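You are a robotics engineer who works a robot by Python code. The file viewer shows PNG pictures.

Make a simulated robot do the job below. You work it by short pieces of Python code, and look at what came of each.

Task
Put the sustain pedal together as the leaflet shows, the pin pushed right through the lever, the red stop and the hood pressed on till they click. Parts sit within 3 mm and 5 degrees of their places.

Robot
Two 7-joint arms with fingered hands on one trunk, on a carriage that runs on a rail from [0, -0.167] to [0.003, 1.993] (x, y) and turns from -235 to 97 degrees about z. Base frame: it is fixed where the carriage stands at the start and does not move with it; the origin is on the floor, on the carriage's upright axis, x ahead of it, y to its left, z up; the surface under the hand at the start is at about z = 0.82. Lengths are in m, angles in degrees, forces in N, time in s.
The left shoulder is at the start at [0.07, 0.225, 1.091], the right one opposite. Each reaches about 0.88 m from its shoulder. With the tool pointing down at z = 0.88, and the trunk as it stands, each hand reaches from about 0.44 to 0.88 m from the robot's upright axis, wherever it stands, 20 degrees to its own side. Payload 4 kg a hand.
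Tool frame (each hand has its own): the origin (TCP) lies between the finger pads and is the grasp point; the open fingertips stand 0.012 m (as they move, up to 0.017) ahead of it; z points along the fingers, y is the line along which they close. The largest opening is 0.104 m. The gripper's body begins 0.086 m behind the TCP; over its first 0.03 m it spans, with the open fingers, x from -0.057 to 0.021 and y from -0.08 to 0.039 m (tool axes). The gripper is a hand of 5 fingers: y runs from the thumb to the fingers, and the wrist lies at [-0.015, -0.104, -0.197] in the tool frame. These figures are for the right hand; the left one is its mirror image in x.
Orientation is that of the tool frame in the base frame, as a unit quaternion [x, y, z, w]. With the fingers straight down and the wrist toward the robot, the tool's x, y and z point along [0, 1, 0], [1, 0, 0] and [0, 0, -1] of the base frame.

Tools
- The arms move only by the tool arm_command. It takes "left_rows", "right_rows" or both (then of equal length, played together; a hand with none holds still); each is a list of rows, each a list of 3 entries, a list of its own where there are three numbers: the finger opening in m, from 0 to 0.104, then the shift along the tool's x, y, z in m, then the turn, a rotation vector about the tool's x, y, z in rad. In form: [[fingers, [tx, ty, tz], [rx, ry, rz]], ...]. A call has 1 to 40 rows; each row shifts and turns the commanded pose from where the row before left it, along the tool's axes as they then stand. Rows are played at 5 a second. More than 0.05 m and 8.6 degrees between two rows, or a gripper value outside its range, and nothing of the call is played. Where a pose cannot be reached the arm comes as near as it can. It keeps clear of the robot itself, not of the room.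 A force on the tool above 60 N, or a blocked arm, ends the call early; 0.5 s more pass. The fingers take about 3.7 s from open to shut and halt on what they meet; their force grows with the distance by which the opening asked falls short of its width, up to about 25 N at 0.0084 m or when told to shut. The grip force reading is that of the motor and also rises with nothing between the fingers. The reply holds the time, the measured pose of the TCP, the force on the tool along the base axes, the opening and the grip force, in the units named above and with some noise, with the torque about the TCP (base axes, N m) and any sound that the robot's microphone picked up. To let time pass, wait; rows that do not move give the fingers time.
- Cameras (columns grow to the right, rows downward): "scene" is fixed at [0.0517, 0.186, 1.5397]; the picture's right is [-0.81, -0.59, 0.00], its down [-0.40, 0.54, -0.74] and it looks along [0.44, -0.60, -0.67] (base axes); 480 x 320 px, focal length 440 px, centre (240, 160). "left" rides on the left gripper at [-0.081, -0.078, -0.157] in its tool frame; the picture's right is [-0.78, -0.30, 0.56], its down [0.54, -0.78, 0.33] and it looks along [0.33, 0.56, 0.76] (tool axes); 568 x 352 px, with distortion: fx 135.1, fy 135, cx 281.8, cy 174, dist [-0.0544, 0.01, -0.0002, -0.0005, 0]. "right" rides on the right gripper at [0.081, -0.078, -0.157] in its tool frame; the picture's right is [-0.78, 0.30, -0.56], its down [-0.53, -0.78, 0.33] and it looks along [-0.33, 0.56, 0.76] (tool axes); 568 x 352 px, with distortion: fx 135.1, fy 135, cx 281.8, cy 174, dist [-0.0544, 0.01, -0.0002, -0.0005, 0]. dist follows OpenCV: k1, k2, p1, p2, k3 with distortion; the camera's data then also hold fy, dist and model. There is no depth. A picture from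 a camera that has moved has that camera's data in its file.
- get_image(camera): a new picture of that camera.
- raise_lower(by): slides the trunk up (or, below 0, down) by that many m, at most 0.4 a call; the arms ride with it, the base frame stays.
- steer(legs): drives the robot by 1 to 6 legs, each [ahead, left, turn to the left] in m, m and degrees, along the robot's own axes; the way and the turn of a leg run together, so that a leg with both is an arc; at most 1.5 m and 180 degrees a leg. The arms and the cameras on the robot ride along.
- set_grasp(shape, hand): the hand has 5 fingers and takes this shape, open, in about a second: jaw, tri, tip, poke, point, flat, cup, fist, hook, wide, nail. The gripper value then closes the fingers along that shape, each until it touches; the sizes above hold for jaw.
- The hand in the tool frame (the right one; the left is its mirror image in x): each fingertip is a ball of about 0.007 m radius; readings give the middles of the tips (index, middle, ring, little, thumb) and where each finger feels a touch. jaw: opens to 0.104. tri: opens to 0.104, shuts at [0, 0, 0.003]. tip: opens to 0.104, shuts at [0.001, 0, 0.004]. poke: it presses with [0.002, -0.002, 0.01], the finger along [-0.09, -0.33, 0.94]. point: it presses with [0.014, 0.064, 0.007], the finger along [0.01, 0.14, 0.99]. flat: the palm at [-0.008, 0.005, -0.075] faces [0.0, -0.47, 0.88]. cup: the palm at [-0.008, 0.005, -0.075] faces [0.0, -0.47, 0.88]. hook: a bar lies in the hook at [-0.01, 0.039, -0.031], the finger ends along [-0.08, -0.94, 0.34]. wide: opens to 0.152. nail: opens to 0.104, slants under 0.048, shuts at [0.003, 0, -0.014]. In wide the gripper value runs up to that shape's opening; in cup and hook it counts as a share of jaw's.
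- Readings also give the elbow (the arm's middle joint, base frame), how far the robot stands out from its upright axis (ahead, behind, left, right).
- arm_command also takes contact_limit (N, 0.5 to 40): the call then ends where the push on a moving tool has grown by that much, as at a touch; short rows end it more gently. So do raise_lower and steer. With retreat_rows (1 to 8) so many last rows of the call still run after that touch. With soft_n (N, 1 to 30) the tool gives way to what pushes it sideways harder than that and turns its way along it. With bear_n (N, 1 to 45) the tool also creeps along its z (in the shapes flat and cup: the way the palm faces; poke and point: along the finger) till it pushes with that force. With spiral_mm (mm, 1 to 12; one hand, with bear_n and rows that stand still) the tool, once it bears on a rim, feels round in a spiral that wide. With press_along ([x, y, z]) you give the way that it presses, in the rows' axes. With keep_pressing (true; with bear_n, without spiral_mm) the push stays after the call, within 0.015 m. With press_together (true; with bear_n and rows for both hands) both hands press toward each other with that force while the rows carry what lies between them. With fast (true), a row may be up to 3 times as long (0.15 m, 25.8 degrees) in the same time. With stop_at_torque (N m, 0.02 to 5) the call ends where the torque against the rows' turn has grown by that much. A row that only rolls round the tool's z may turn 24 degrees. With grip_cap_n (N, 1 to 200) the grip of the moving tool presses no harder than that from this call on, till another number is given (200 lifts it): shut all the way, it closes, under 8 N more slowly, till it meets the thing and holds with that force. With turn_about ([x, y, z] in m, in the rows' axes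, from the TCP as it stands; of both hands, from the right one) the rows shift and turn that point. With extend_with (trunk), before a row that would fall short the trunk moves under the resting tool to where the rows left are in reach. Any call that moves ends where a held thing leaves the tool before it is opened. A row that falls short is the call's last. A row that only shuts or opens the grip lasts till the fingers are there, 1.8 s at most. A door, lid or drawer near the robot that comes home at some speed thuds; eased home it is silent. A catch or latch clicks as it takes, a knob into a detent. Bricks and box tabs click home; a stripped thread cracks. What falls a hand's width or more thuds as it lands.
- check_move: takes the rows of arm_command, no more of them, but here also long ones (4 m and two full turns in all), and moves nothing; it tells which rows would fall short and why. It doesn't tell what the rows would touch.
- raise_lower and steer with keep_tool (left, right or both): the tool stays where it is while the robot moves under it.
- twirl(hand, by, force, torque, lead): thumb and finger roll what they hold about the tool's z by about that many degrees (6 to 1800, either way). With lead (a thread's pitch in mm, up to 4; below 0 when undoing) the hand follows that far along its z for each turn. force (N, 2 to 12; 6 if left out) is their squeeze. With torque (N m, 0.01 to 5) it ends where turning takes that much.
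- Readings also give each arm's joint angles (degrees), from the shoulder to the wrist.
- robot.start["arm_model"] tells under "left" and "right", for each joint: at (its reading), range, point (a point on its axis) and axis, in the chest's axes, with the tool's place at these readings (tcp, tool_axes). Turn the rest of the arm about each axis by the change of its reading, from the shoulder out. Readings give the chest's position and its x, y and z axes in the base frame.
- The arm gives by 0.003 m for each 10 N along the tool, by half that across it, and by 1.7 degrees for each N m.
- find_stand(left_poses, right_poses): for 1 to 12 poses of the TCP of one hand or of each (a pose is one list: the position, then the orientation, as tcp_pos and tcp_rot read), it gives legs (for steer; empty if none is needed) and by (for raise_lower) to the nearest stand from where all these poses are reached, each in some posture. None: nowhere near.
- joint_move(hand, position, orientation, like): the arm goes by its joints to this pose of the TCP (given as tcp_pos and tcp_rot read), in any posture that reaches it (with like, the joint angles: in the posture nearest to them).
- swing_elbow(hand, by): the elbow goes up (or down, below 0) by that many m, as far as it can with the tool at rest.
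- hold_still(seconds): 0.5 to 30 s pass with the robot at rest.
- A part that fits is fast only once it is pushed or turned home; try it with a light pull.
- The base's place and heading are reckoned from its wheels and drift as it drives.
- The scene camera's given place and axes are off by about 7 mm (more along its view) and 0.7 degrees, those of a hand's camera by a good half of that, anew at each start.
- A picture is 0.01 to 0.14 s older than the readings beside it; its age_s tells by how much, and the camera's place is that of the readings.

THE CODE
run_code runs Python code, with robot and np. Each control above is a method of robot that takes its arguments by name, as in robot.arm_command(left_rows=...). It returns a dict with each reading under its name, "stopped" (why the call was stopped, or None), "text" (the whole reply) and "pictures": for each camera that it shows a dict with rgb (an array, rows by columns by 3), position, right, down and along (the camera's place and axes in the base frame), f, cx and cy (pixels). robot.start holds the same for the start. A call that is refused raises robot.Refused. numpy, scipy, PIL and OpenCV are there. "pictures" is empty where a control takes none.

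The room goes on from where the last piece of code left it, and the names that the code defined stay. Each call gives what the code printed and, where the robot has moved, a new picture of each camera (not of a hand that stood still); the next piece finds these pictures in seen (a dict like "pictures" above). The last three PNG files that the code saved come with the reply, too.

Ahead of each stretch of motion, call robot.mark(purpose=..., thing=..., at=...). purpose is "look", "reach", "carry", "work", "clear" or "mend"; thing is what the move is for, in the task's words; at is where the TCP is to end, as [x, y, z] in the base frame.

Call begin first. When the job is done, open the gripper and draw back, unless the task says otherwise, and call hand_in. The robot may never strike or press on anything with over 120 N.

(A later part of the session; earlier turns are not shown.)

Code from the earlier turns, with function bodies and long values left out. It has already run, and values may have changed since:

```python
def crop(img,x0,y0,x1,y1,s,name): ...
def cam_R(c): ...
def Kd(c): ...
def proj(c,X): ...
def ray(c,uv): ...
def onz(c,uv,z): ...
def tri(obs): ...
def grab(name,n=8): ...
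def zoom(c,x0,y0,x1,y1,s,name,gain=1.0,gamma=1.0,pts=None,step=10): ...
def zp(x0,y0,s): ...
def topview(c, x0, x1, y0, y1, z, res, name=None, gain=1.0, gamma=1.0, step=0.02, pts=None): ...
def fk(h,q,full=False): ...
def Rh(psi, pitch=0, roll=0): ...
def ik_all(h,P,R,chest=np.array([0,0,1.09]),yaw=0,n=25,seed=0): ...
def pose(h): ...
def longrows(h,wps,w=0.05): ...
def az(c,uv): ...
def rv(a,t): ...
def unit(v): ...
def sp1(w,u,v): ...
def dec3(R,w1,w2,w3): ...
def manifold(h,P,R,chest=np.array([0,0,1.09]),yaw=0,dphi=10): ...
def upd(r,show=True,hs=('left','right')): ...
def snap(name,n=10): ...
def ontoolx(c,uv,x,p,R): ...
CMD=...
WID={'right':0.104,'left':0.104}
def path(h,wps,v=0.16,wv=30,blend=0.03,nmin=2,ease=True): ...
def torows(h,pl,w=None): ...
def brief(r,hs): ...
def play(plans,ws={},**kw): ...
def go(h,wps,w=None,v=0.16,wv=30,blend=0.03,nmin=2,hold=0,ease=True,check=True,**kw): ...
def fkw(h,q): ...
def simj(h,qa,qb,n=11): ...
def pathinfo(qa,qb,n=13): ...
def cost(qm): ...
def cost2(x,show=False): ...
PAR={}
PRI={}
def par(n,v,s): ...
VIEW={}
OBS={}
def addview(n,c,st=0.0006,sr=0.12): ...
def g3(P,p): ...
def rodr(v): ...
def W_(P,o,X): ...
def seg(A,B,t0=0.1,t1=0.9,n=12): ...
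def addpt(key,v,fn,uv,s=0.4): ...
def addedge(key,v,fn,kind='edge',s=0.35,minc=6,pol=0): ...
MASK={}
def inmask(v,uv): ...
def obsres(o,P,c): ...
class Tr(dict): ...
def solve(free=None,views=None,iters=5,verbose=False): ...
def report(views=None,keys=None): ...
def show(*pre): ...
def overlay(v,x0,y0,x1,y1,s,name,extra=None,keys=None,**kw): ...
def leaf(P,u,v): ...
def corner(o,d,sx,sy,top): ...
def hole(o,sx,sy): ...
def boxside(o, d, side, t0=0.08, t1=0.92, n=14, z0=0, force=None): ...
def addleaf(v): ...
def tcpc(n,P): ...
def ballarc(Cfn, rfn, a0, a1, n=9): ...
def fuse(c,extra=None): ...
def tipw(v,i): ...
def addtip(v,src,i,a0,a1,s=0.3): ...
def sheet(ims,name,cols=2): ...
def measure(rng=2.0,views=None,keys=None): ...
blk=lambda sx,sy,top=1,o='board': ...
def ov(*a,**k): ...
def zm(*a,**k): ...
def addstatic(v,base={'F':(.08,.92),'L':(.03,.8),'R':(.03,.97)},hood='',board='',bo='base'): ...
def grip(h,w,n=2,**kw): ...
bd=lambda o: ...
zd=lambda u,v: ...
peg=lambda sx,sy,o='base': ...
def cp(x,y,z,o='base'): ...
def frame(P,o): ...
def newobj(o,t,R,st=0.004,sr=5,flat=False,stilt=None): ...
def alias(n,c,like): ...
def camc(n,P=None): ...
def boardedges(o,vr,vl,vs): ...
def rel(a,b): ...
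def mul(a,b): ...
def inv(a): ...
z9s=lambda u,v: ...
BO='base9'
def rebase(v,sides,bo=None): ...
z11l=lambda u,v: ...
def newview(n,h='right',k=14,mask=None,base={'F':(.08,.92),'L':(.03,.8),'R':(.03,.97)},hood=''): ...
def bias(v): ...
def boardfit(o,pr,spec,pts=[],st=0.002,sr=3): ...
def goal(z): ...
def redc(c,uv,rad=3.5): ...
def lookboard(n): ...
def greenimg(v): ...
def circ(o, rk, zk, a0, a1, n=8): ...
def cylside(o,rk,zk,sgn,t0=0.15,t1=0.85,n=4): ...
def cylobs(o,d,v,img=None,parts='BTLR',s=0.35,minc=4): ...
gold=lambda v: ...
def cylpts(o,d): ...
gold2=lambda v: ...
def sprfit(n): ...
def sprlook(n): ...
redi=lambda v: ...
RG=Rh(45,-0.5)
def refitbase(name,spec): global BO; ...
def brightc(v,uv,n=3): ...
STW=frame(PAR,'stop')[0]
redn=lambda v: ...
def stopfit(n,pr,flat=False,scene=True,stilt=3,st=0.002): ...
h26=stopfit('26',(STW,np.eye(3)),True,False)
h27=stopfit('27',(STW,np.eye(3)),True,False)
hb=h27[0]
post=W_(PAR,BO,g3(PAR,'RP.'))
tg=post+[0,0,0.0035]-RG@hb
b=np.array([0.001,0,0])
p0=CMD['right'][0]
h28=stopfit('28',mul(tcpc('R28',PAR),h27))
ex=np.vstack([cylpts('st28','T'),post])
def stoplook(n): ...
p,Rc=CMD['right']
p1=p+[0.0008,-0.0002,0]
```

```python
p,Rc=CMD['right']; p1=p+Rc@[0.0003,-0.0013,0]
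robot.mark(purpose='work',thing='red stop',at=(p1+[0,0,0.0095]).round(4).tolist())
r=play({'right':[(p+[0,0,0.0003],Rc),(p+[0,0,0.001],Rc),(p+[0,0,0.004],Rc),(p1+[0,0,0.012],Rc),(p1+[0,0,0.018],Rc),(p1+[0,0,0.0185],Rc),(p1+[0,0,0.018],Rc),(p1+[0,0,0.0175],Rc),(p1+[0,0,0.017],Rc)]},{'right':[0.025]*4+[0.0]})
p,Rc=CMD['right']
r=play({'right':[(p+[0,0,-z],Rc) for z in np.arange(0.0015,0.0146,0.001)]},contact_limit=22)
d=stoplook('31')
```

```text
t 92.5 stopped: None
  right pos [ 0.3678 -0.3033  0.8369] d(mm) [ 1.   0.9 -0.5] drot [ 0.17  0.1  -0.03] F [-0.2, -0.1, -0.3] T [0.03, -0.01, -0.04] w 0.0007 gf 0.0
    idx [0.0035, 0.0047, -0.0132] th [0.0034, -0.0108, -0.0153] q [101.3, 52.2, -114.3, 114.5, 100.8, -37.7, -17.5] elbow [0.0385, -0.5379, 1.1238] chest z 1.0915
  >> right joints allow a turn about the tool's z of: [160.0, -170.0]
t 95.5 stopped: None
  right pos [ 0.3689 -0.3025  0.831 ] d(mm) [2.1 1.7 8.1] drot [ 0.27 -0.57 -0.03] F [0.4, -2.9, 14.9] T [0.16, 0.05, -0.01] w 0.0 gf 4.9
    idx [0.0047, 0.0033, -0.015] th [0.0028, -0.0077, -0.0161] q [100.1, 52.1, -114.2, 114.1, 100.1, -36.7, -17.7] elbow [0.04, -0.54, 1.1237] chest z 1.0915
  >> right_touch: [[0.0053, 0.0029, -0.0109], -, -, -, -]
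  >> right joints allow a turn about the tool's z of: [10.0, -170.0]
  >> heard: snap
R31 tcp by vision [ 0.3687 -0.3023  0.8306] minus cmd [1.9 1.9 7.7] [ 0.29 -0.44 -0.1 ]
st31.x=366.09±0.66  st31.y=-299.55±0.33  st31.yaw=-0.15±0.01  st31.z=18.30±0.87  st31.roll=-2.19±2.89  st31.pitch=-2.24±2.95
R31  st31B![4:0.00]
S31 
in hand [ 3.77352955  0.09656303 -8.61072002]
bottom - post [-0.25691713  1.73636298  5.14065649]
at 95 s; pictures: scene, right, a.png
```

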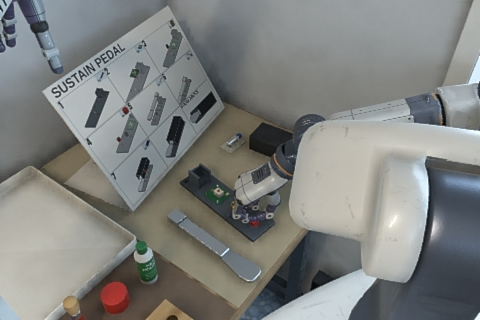

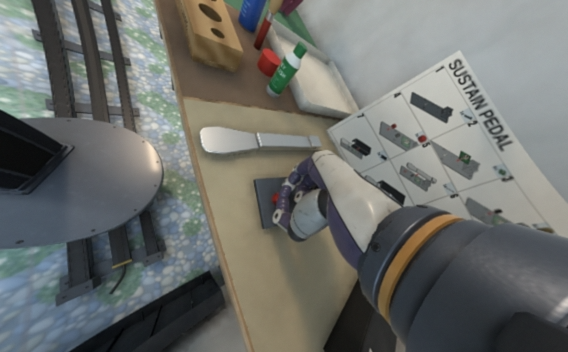

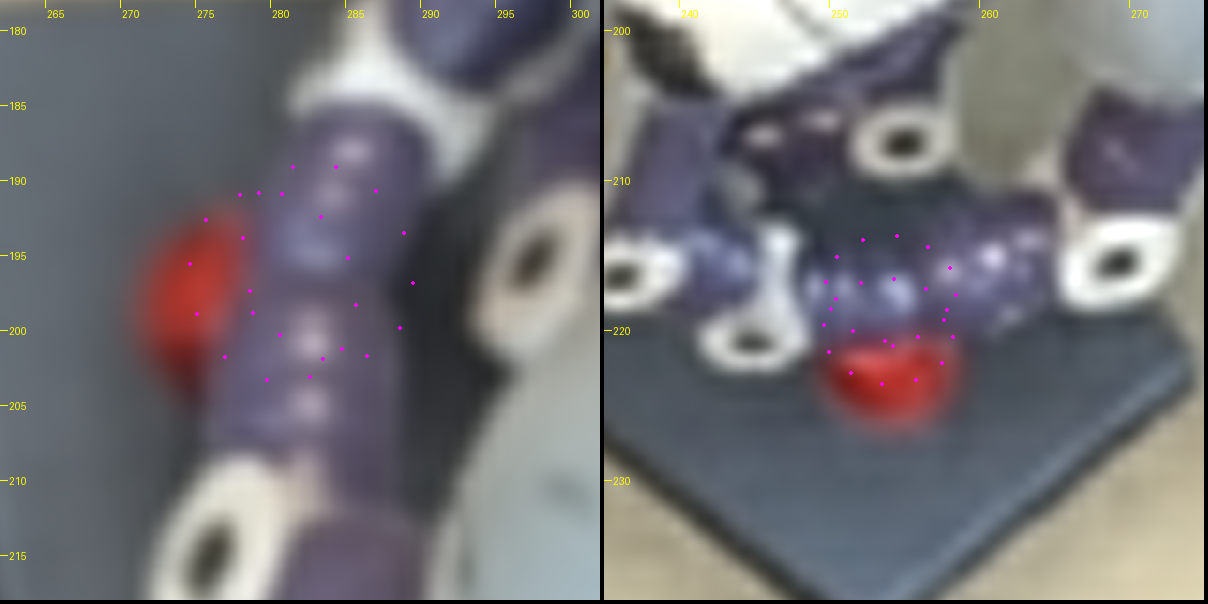

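```python
for k in [k for k in OBS if k[1].startswith('st31')]: del OBS[k]
p,Rc=CMD['right']; pz=lambda z:(np.r_[p[:2]+(Rc@[0,0.0006,0])[:2],z],Rc)
robot.mark(purpose='work',thing='red stop',at=pz(0.823)[0].round(4).tolist())
r=play({'right':[pz(z) for z in(0.829,0.8335,0.834,0.834,0.8335,0.832,0.829,0.825,0.8228,0.8222)]},{'right':[0.0,0.029]})
r=grip('right',0.0,1,grip_cap_n=6)
r=play({'right':[pz(z) for z in(0.8226,0.823,0.8234,0.8238,0.8242,0.8246)]},contact_limit=2.0)
newobj('stgoal',W_(PAR,BO,[PAR['RP.x'],0,0.0069]),np.eye(3))
newview('R32',base={'F':(.08,.92),'L':(.03,.25),'R':(.03,.2)}); alias('S32',snap('scene',4),'S1')
stopfit('32',frame(PAR,'stgoal')); print((frame(PAR,'st32')[0]-frame(PAR,'stgoal')[0])*1000)
ex=cylpts('stgoal','T'); sheet([ov('R32',262,178,302,218,15,gain=1.5,step=5,keys=['zz'],extra=ex),ov('S32',235,198,275,238,15,gain=1.6,extra=ex,keys=['zz'])],'a.png')
sheet([zm(VIEW['R12'],40,300,140,352,7,gain=1.3),zm(VIEW['R14'],35,300,135,352,7,gain=1.3),zm(VIEW['R11'],35,285,135,352,7,gain=1.3),zm(VIEW['R10'],145,80,205,125,10,gain=1.3),zm(VIEW['R7'],185,50,235,90,12,gain=1.3),zm(VIEW['S1'],160,203,195,233,16,gain=1.5)],'b.png')
sheet([zm(VIEW['R22'],65,105,275,305,5,gain=1.1),zm(VIEW['R15'],210,260,370,325,6.5,gain=1.1)],'c.png',1)
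```

```text
t 97.6 stopped: None
  right pos [ 0.3687 -0.3029  0.8235] d(mm) [1.4 0.8 1.3] drot [ 0.02  0.03 -0.03] F [-0.5, 0.3, 0.5] T [0.0, 0.0, 0.02] w 0.0283 gf 0.0
    idx [0.0024, 0.0214, -0.0147] th [0.0023, -0.0219, -0.0153] q [99.2, 51.9, -114.3, 113.9, 99.2, -36.6, -17.4] elbow [0.0431, -0.5389, 1.1182] chest z 1.0909
  >> right joints allow a turn about the tool's z of: [10.0, -170.0]
t 99.1 stopped: None
  right pos [ 0.3688 -0.3024  0.8232] d(mm) [1.5 1.3 1. ] drot [ 0.08 -0.12 -0.03] F [2.8, 1.0, 1.1] T [0.0, 0.02, -0.06] w 0.0127 gf 6.3
    idx [0.0021, 0.0135, -0.0135] th [0.0027, -0.0149, -0.016] q [99.2, 51.8, -114.3, 113.9, 99.1, -36.6, -17.4] elbow [0.0431, -0.5389, 1.1182] chest z 1.0909
  >> left_mean force: [0.07, 0.0, -0.04]
  >> right_mean force: [0.9, 0.51, 0.12]
  >> right_touch: [[0.0038, 0.0089, -0.0121], -, -, -, [0.0031, -0.0096, -0.0159]]
  >> right joints allow a turn about the tool's z of: [10.0, -170.0]
t 100.7 stopped: None
  right pos [ 0.3679 -0.3034  0.8235] d(mm) [ 0.6  0.3 -1.1] drot [ 0.02  0.03 -0.03] F [0.1, -0.8, -1.5] T [0.01, 0.0, 0.01] w 0.0121 gf 5.8
    idx [0.0021, 0.0135, -0.0135] th [0.0024, -0.0151, -0.0145] q [99.8, 51.7, -115.2, 113.8, 99.7, -36.1, -17.8] elbow [0.0461, -0.5388, 1.1216] chest z 1.0933
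  >> right_touch: [[0.0035, 0.0085, -0.0129], -, -, -, [0.0029, -0.0092, -0.0149]]
  >> right joints allow a turn about the tool's z of: [160.0, -170.0]
R32 tcp by vision [ 0.3682 -0.3025  0.8234] minus cmd [ 1.   1.3 -1.2] [ 0.04  0.12 -0.17]
st32.x=365.41±0.36  st32.y=-301.63±0.25  st32.yaw=0.00±0.01  st32.z=9.97±0.42  st32.roll=0.79±2.52  st32.pitch=-1.19±2.60
R32  st32B![7:-0.01] st32T![8:-0.13]
S32  st32B![6:0.10] st32T![7:0.03]
[-0.93577646 -0.33560079  3.07247184]
at 101 s; pictures: scene, right, a.png, b.png, c.png
```

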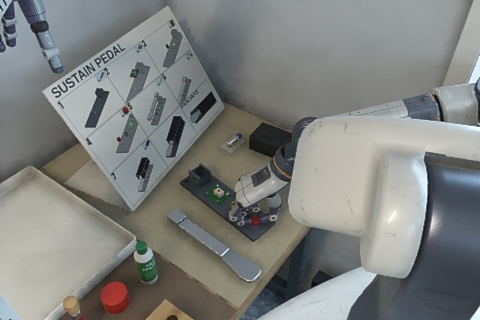

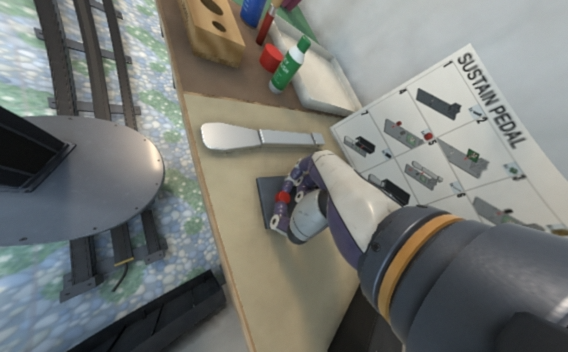

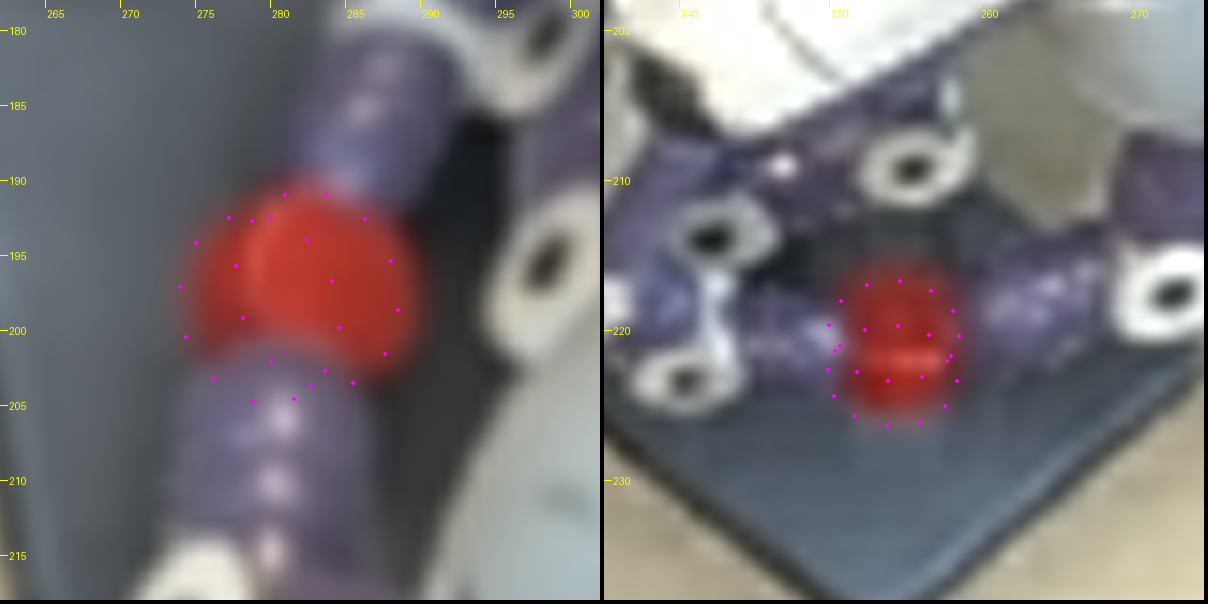

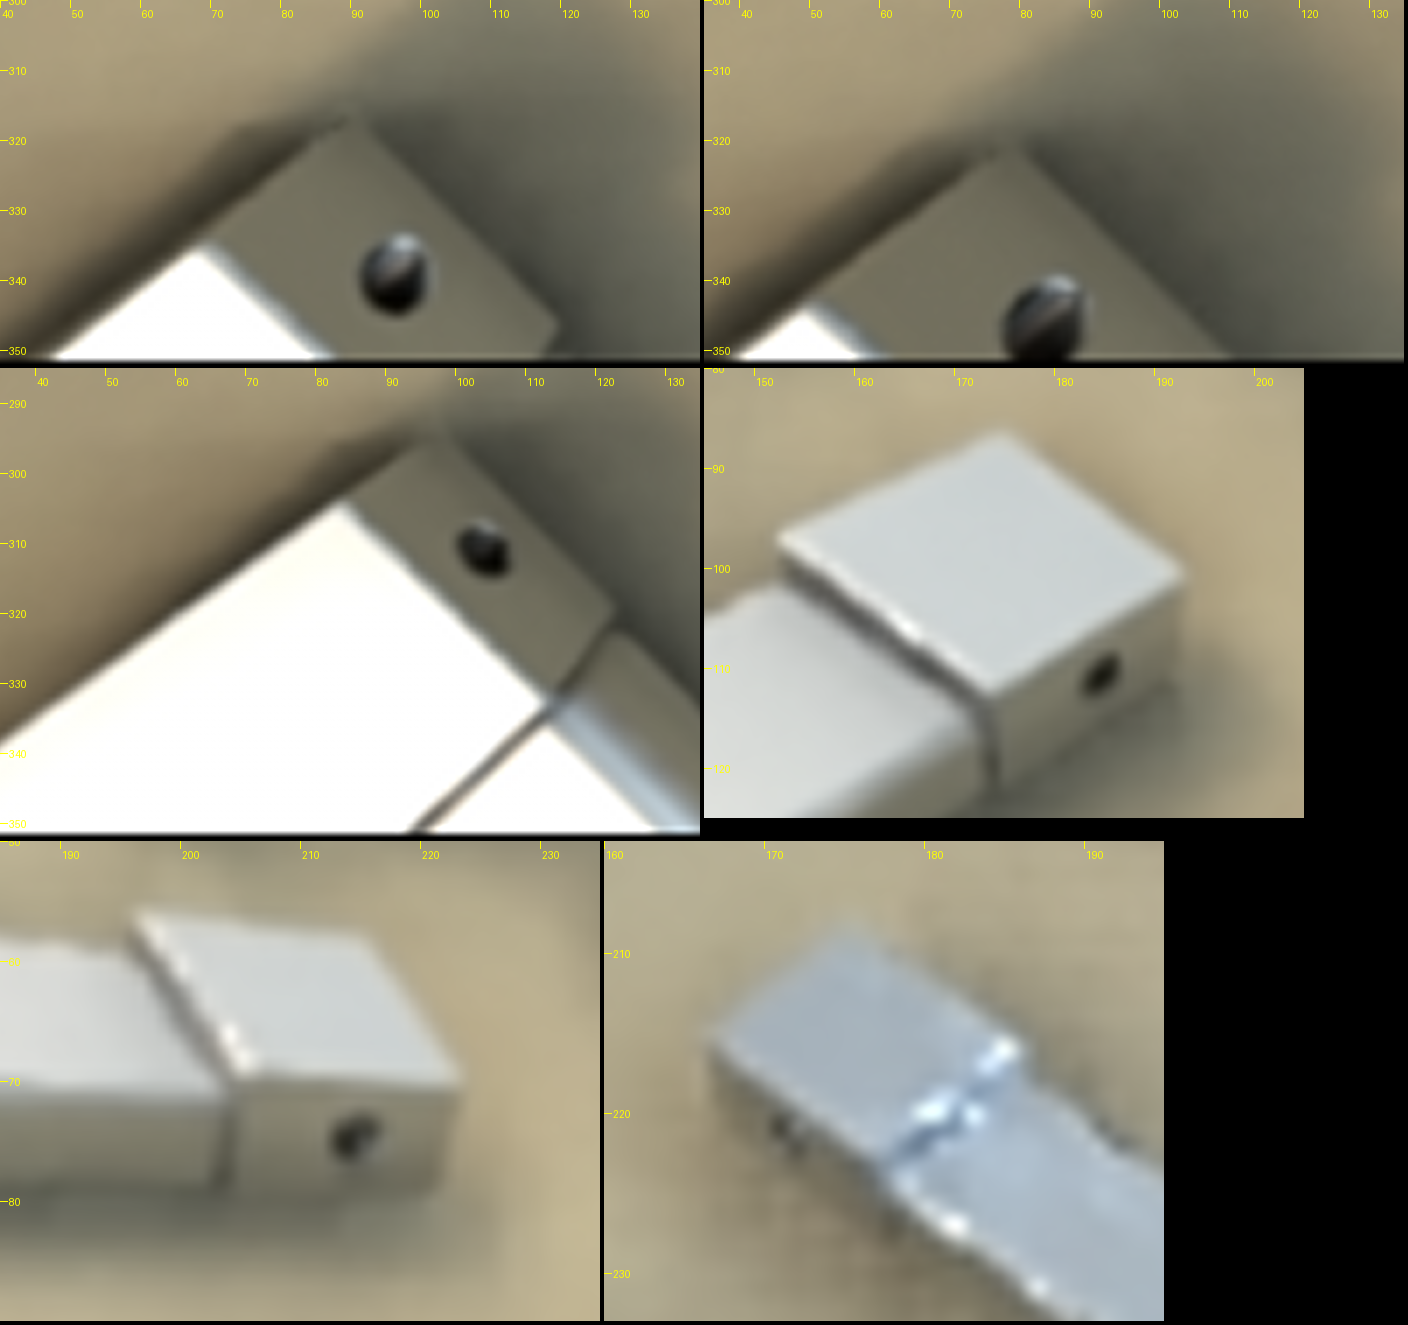

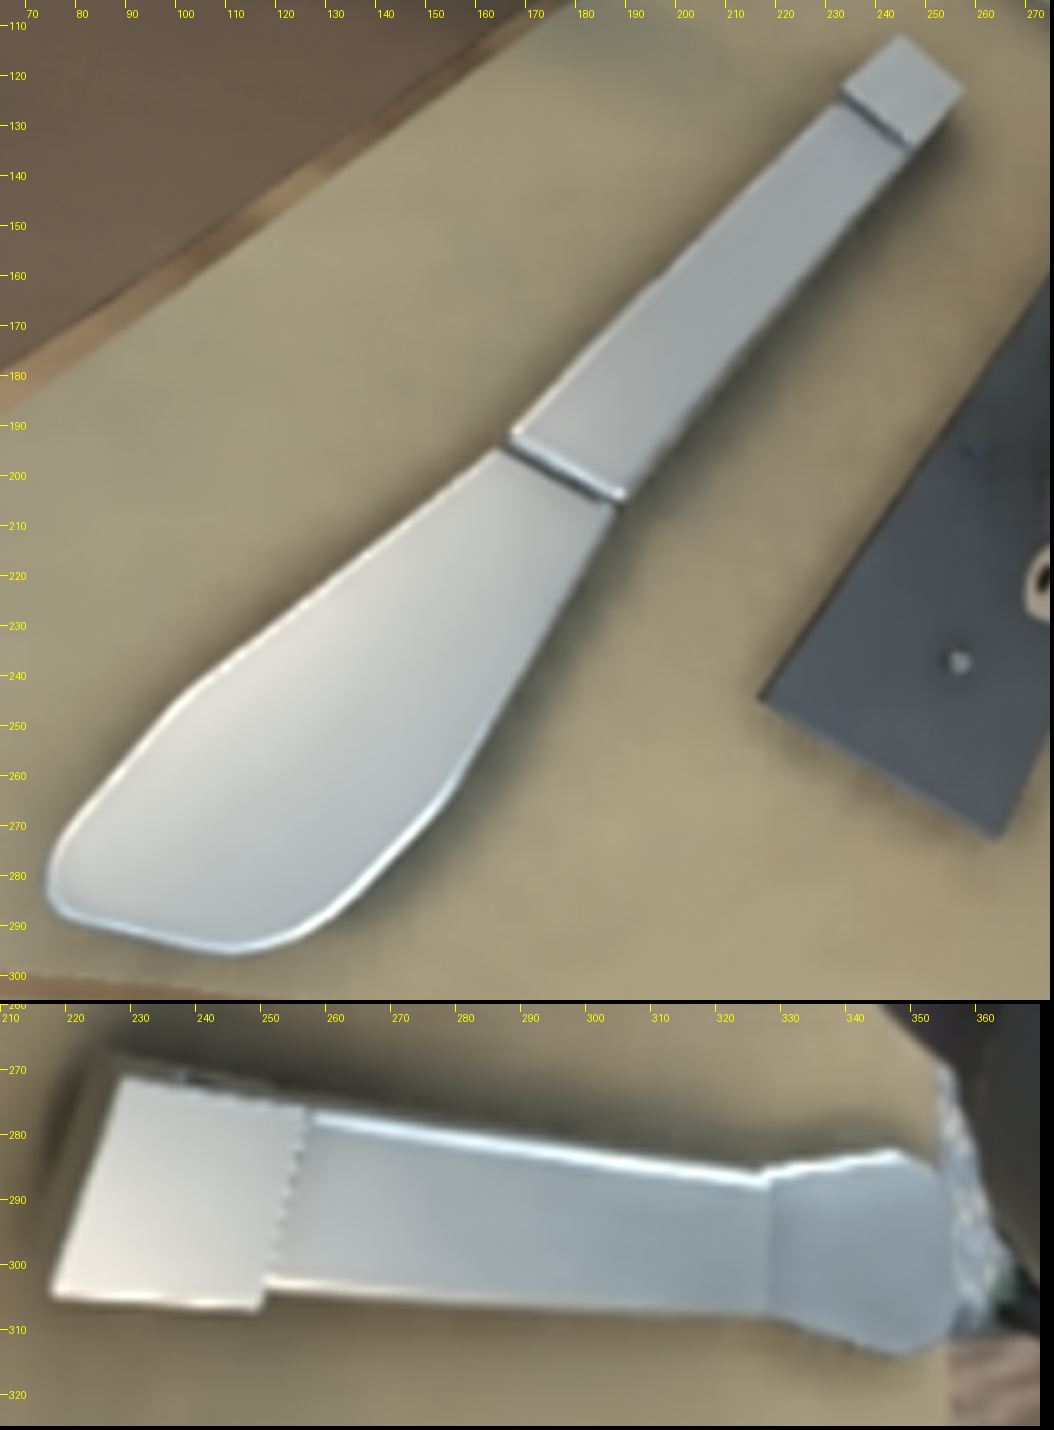

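```python
for v in('S25','S30','S31','S32'):
    for nm,(sd,t0,t1) in dict(F=('F',.08,.92),L=('L',.02,.12),Lb=('L',.8,.97)).items(): addedge('chk'+nm,v,boxside(BO,'B',sd,t0,t1,10),s=0.3)
measure(2.0,keys=['chk']); report(['S25','S30','S31','S32'],['chk'])
for k in [k for k in OBS if k[1].startswith('chk')]: del OBS[k]
# the stop while it was pressed
newobj('stp',*frame(PAR,'stgoal'),st=0.003,sr=0.01,stilt=0.3); PRI['stp.x']=(PAR['stp.x'],0.0003);PRI['stp.y']=(PAR['stp.y'],0.0003)
for v,a,b in(('S31',-70,70),('R31',-60,45)):
    addedge('stpB!',v,circ('stp','T.r',None,a,b,8),s=0.25); OBS[(v,'stpB!')]['img']=redn(v)
for g in(1.8,1.2): measure(g,keys=['stpB']); solve(free=['stp.'],iters=3)
show('stp.'); report(['S31','R31'],['stpB'])
sheet([zm(VIEW[v],235,205,285,248,10,gain=1.6) for v in('S30','S31','S32')],'a.png',3)
```

```text
S25  chkF[10:0.01] chkL[10:-0.02] chkLb[10:-0.08]
S30  chkF[10:0.03] chkL[10:-0.05] chkLb[10:-0.07]
S31  chkF[10:0.03] chkL[10:-0.02] chkLb[10:-0.06]
S32  chkF[10:0.08] chkL[10:-0.63] chkLb[10:-0.11]
stp.x=366.33±0.24  stp.y=-301.28±0.21  stp.yaw=-0.00±0.01  stp.z=8.56±0.43  stp.roll=-0.00±0.30  stp.pitch=-0.00±0.30
S31  stpB![8:0.07]
R31  stpB![7:-0.05]
at 101 s; pictures: a.png
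```

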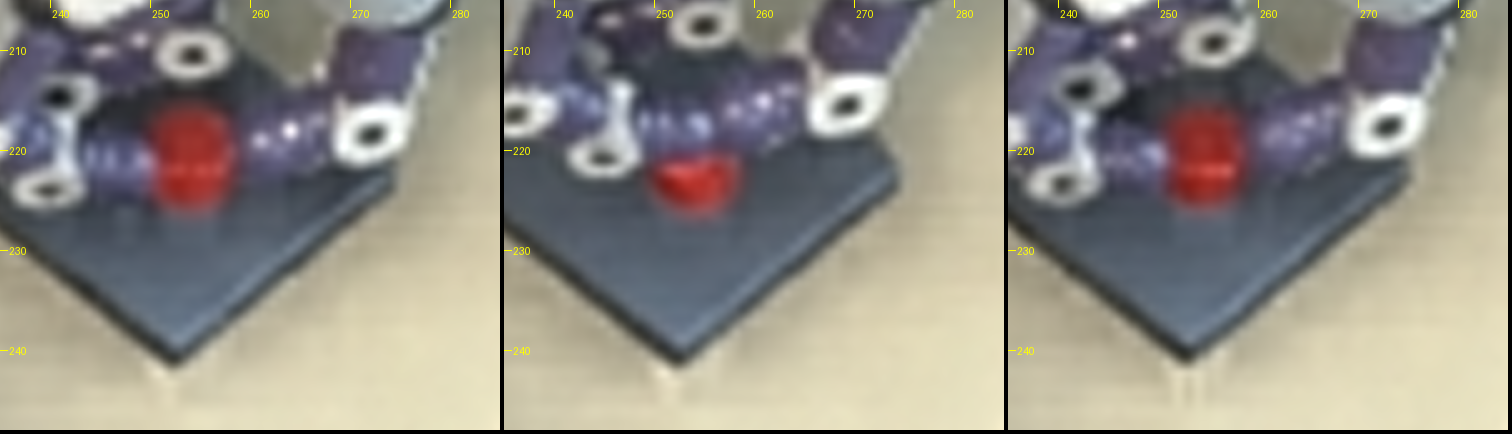

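```python
# lever frame: origin under the hub's hole, x toward the hub's end
for n,v,s in [('V.xb',0.0145,.005),('V.xf',-0.018,.005),('V.hw',0.0134,.003),('V.hh',0.019,.005),('V.hz',0.0095,.003),('V.sw',0.012,.003),('V.sh',0.014,.004),('V.xs',-0.138,.01),('V.xe',-0.216,.01),('V.ph',0.009,.003)]: par(n,v,s)
newobj('lev',np.array([0.502,-0.214,0.82]),rv([0,0,1],np.radians(-3.5)),st=0.01,sr=4,flat=True)
def lp(x,y,z,o='lev'):
    def val(P,s): return (-1 if s[0]=='-' else 1)*P['V.'+s.lstrip('-')] if isinstance(s,str) else s
    return lambda P,c:W_(P,o,[val(P,x),val(P,y),val(P,z)])
def lseg(a,b,o='lev',t0=0.15,t1=0.85,n=8):
    fa,fb=lp(*a,o),lp(*b,o); return lambda P,c:seg(fa(P,c),fb(P,c),t0,t1,n)
def sh(x0,y0,s,ox,oy): return lambda u,v:(x0+(u-ox)/s,y0+(v-oy)/s)
a12=sh(40,300,7,0,0);a14=sh(35,300,7,704,0);a11=sh(35,285,7,0,368);a10=sh(145,80,10,704,368);a7=sh(185,50,12,0,841);aS=sh(160,203,16,604,841);a22=zp(65,105,5);a15=sh(210,260,6.5,0,1004)
for i,(v,a,uv,s) in enumerate([('R12',(0,'-hw','hz'),a12(395,275),.5),('R11',(0,'-hw','hz'),a11(484,549),.4),('R10',(0,'-hw','hz'),a10(1101,675),.3),('R7',(0,'-hw','hz'),a7(358,1137),.3),('S1',(0,'hw','hz'),aS(789,1135),.4),
 ('R12',('xb','-hw',0),a12(358,110),1),('R12',('xf','-hw',0),a12(560,322),1),('R11',('xf','-hw',0),a11(617,608),1),('R10',('xb','hw','hh'),a10(1003,428),.7),('R10',('xb','-hw','hh'),a10(1189,575),.7),('R10',('xf','-hw','hh'),a10(993,697),.7),('R10',('xf','hw','hh'),a10(773,540),.7),
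 ('R22',('xs','sw','sh'),a22(508,437),.7),('R22',('xs','-sw','sh'),a22(627,501),.7),('R22',('xe',0,'ph'),a22(148,940),1),('R15',('xb','hw','hh'),a15(50,1298),.7),('R15',('xf','hw','hh'),a15(261,1311),.7),('R15',('xs','-sw','sh'),a15(768,1175),1)]):
    addpt(f'levp{i}',v,lp(*a),uv,s)
solve(free=['lev.','V.'],iters=5)
def levedges(o,v,which):
    E=dict(K=(('xb','hw','hh'),('xb','-hw','hh')),HL=(('xb','hw','hh'),('xf','hw','hh')),HR=(('xb','-hw','hh'),('xf','-hw','hh')),SL=(('xf','sw','sh'),('xs','sw','sh')),SR=(('xf','-sw','sh'),('xs','-sw','sh')),SRb=(('xf','-sw',0),('xs','-sw',0)),HRb=(('xb','-hw',0),('xf','-hw',0)))
    for k in which: addedge(o+'e'+k,v,lseg(*E[k],o,n=14 if k[0]=='S' else 6),s=0.4)
for v,w in dict(R10=['K','HL','SL'],R9=['K','HL','SL'],R7=['K','HL','SL'],R22=['K','HL','SL'],R24=['K','HL','SL'],R15=['K','HL','SL','SR'],L1=['K','HL','HR','SL','SR'],R20=['SL','SR'],S1=['K','HR','SR']).items(): levedges('lev',v,w)
for g in(2,1.3): measure(g,keys=['leve']); solve(free=['lev.','V.'],iters=3)
show('lev.','V.'); report(['R10','R9','R7','R22','R15','L1','R20','S1','R11','R12'],['lev'])
p,Rc=CMD['right']; robot.mark(purpose='clear',thing='red stop',at=(p+[0,0,0.04]).round(4).tolist())
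r=play({'right':[pz(0.8232),pz(0.8218),pz(0.8218),pz(0.822),pz(0.823)]},{'right':[0,0,0.03]})
LG=W_(PAR,'lev',[-0.093,0,0]); RG=Rh(PAR['lev.yaw']+90)
robot.mark(purpose='reach',thing='lever',at=(LG+[0,0,0.013]).round(4).tolist())
r=go('right',[pz(0.858),(LG+[0,0,0.055],RG)],w=0.05,v=0.09,wv=30,blend=0.012)
r=upd(robot.set_grasp(shape='tri',hand='right'),False); WID['right']=0.104; print(r['right_fingertips'])
r=go('right',[(LG+[0,0,0.038],RG)],w=0.042,v=0.015)
print(r['right_fingertips'])
```

```text
lev.x=504.51±0.20  lev.y=-215.06±0.07  lev.yaw=-3.90±0.06
V.xb=14.39±0.23  V.xf=-17.28±0.41  V.hw=13.08±0.08  V.hh=17.21±0.14  V.hz=8.65±0.32  V.sw=12.51±0.08  V.sh=11.51±0.14  V.xs=-136.17±0.48  V.xe=-214.54±1.10  V.ph=8.05±2.53
R10  levp2(0.3,0.0) levp8(-0.4,0.1) levp9(-0.0,0.1) levp10(0.0,-0.1) levp11(-0.1,-0.4) leveK[6:0.16] leveHL[6:0.15] leveSL[14:0.19]
R9  leveK[6:0.19] leveHL[6:-0.03] leveSL[14:-0.08]
R7  levp3(0.1,0.1) leveK[6:0.09] leveHL[6:0.10] leveSL[14:-0.36]
R22  levp12(-0.7,-0.9) levp13(-0.7,-0.3) levp14(-0.3,-0.3) leveK[6:-0.19] leveHL[6:0.12] leveSL[14:-0.03]
R15  levp15(-0.4,-0.4) levp16(-0.6,-0.1) levp17(-0.1,0.0) leveK[6:-0.04] leveHL[6:-0.11] leveSL[14:0.23] leveSR[14:-0.01]
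L1  leveK[6:-0.28] leveHL[6:-0.09] leveHR[6:-0.04] leveSL[14:-0.14] leveSR[14:-0.06]
R20  leveSL[14:-0.10] leveSR[14:-0.04]
S1  levp4(-0.2,0.2) leveHR[4:0.08] leveSR[14:-0.11]
R11  levp1(0.6,-0.3) levp7(0.5,-0.2)
R12  levp0(-0.3,0.7) levp5(-1.4,1.5) levp6(0.0,1.3)
t 102.7 stopped: None
  right pos [ 0.3693 -0.3028  0.8223] d(mm) [ 1.6  0.5 -0.7] drot [ 0.02  0.03 -0.03] F [-0.1, 0.0, 0.2] T [-0.02, -0.03, -0.01] w 0.0312 gf 0.0
    idx [0.002, 0.0231, -0.0142] th [0.0017, -0.0238, -0.0155] q [99.6, 51.6, -115.2, 113.8, 99.5, -36.0, -17.6] elbow [0.0461, -0.5388, 1.1216] chest z 1.0933
  >> right joints allow a turn about the tool's z of: [10.0, -170.0]
t 105.3 stopped: None
  right pos [ 0.4113 -0.208   0.8769] d(mm) [-0.4  0.7  1. ] drot [-0.11  0.    0.12] F [-0.2, 0.1, 0.3] T [0.0, 0.03, -0.04] w 0.0499 gf 0.0
    idx [0.0012, 0.0325, -0.0133] th [0.0007, -0.0329, -0.013] q [94.7, 31.3, -98.9, 96.0, 124.5, -60.8, -59.0] elbow [0.1577, -0.4887, 1.112] chest z 1.0898
  >> right joints allow a turn about the tool's z of: [40.0, -130.0]
[[0.0076, 0.0581, 0.0024], [-0.0097, 0.0518, 0.0039], [-0.0244, -0.0068, -0.0547], [-0.0372, -0.0086, -0.0622], [0.0004, -0.0579, 0.0018]]
t 109.3 stopped: None
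  right pos [ 0.4114 -0.2076  0.8603] d(mm) [-0.3  1.1  1.4] drot [-0.11  0.    0.01] F [-0.2, -0.4, 0.5] T [-0.02, 0.0, -0.03] w 0.0428 gf 0.1
    idx [0.0085, 0.0277, 0.004] th [-0.0001, -0.0293, 0.0029] q [92.8, 31.1, -100.1, 95.8, 123.4, -59.1, -60.1] elbow [0.1592, -0.4911, 1.106] chest z 1.0935
  >> right joints allow a turn about the tool's z of: [40.0, -130.0]
[[0.0085, 0.0277, 0.004], [-0.0091, 0.0281, 0.0035], [-0.0252, -0.0077, -0.0557], [-0.0372, -0.0086, -0.0622], [-0.0001, -0.0293, 0.0029]]
at 109 s; pictures: scene, right
```

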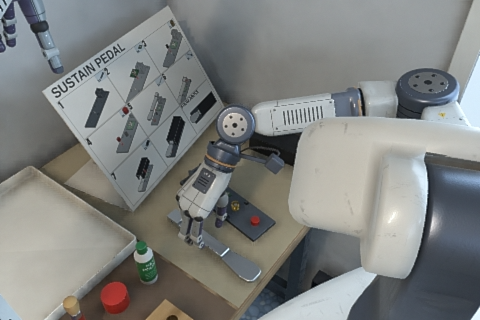

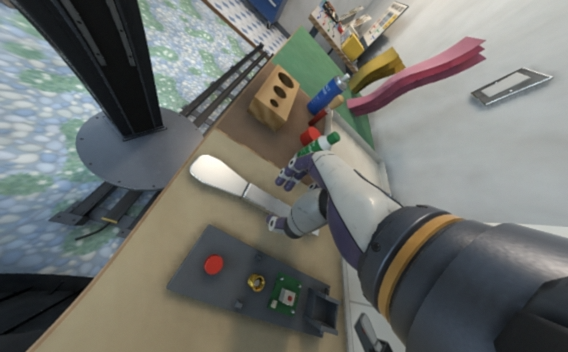

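```python
c=snap('right',14); addview('R33',c); fuse(c); MASK['R33']=[[(262,215),(290,208),(290,236),(266,234)]]
alias('S33',snap('scene',4),'S1'); alias('L33',snap('left',10),'L1')
refitbase('base33',dict(S33={'F':(.08,.92),'L':(.03,.3),'R':(.03,.5)},R33={'F':(.08,.92),'L':(.03,.9),'R':(.03,.75)}))
levedges('lev','R33',['SL']); OBS[('R33','leveSL')]['fn']=lseg(('xf','sw','sh'),('xs','sw','sh'),'lev',0.45,0.95)
addleaf('R33'); measure(1.5,views=['R33']); solve(free=['R33.',BO+'.'],views=['R33','S33']); show(BO,'R33'); report(['R33','S33'])
newobj('stgoal',W_(PAR,BO,[PAR['RP.x'],0,0.0069]),np.eye(3)); newobj('st33',*frame(PAR,'stgoal'),sr=0.01,stilt=1)
for v in('R33','S33'):
    cylobs('st33','T',v,redn,'BTLR')
for g in(1.8,1.2): measure(g,keys=['st33']); solve(free=['st33.'],iters=3)
print('stop - goal',(frame(PAR,'st33')[0]-frame(PAR,'stgoal')[0])*1000); report(['R33','S33'],['st33'])
ex=cylpts('stgoal','T')
sheet([ov('R33',190,240,345,345,6,gain=1.8,keys=['zz'],extra=ex),ov('S33',235,200,275,240,11,gain=1.6,extra=ex,keys=['zz']),ov('L33',400,185,560,320,5,gain=1.8,extra=ex)],'a.png')
sheet([zm(VIEW['R13'],150,160,245,235,7.3,gain=2.6,step=5),zm(VIEW['R12'],150,165,240,235,7.7,gain=2.6,step=5),zm(VIEW['R19'],215,140,280,205,10.7,gain=2.8,step=5),zm(VIEW['R15'],215,142,280,207,10.7,gain=2.8,step=5)],'b.png')
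sheet([zm(VIEW['R10'],242,112,292,162,13.5,gain=2.8,step=5),zm(VIEW['R33'],298,280,348,340,12,gain=2.8,step=5),zm(VIEW['R26'],300,98,340,142,14,gain=2.8,step=5)],'c.png')
```

```text
base25.x=453.33±0.22  base25.y=-314.70±0.23  base25.yaw=-8.76±0.13
base33.x=452.83±0.26  base33.y=-315.22±0.27  base33.yaw=-8.55±0.16
base33.x=452.73±0.25  base33.y=-315.16±0.20  base33.yaw=-8.54±0.13
R33.tx=0.52±0.30  R33.rx=0.02±0.11  R33.ty=-0.98±0.19  R33.ry=0.11±0.09  R33.tz=-0.48±0.35  R33.rz=0.11±0.07
R33  baseF[10:0.06] baseL[21:0.02] baseR[1:0.19] leveSL[8:0.01] lv0[10:0.11] lu1[3:-0.06]
S33  baseF[10:-0.12] baseL[24:-0.23] baseR[24:0.09]
stop - goal [ 0.83513663 -0.47922602  1.8845969 ]
R33  st33B![8:0.15] st33T![8:0.05] st33L![4:0.20] st33R![4:-0.21]
S33  st33B![8:0.20] st33T![8:0.19] st33L![4:-0.23] st33R![4:0.07]
at 109 s; pictures: a.png, b.png, c.png
```

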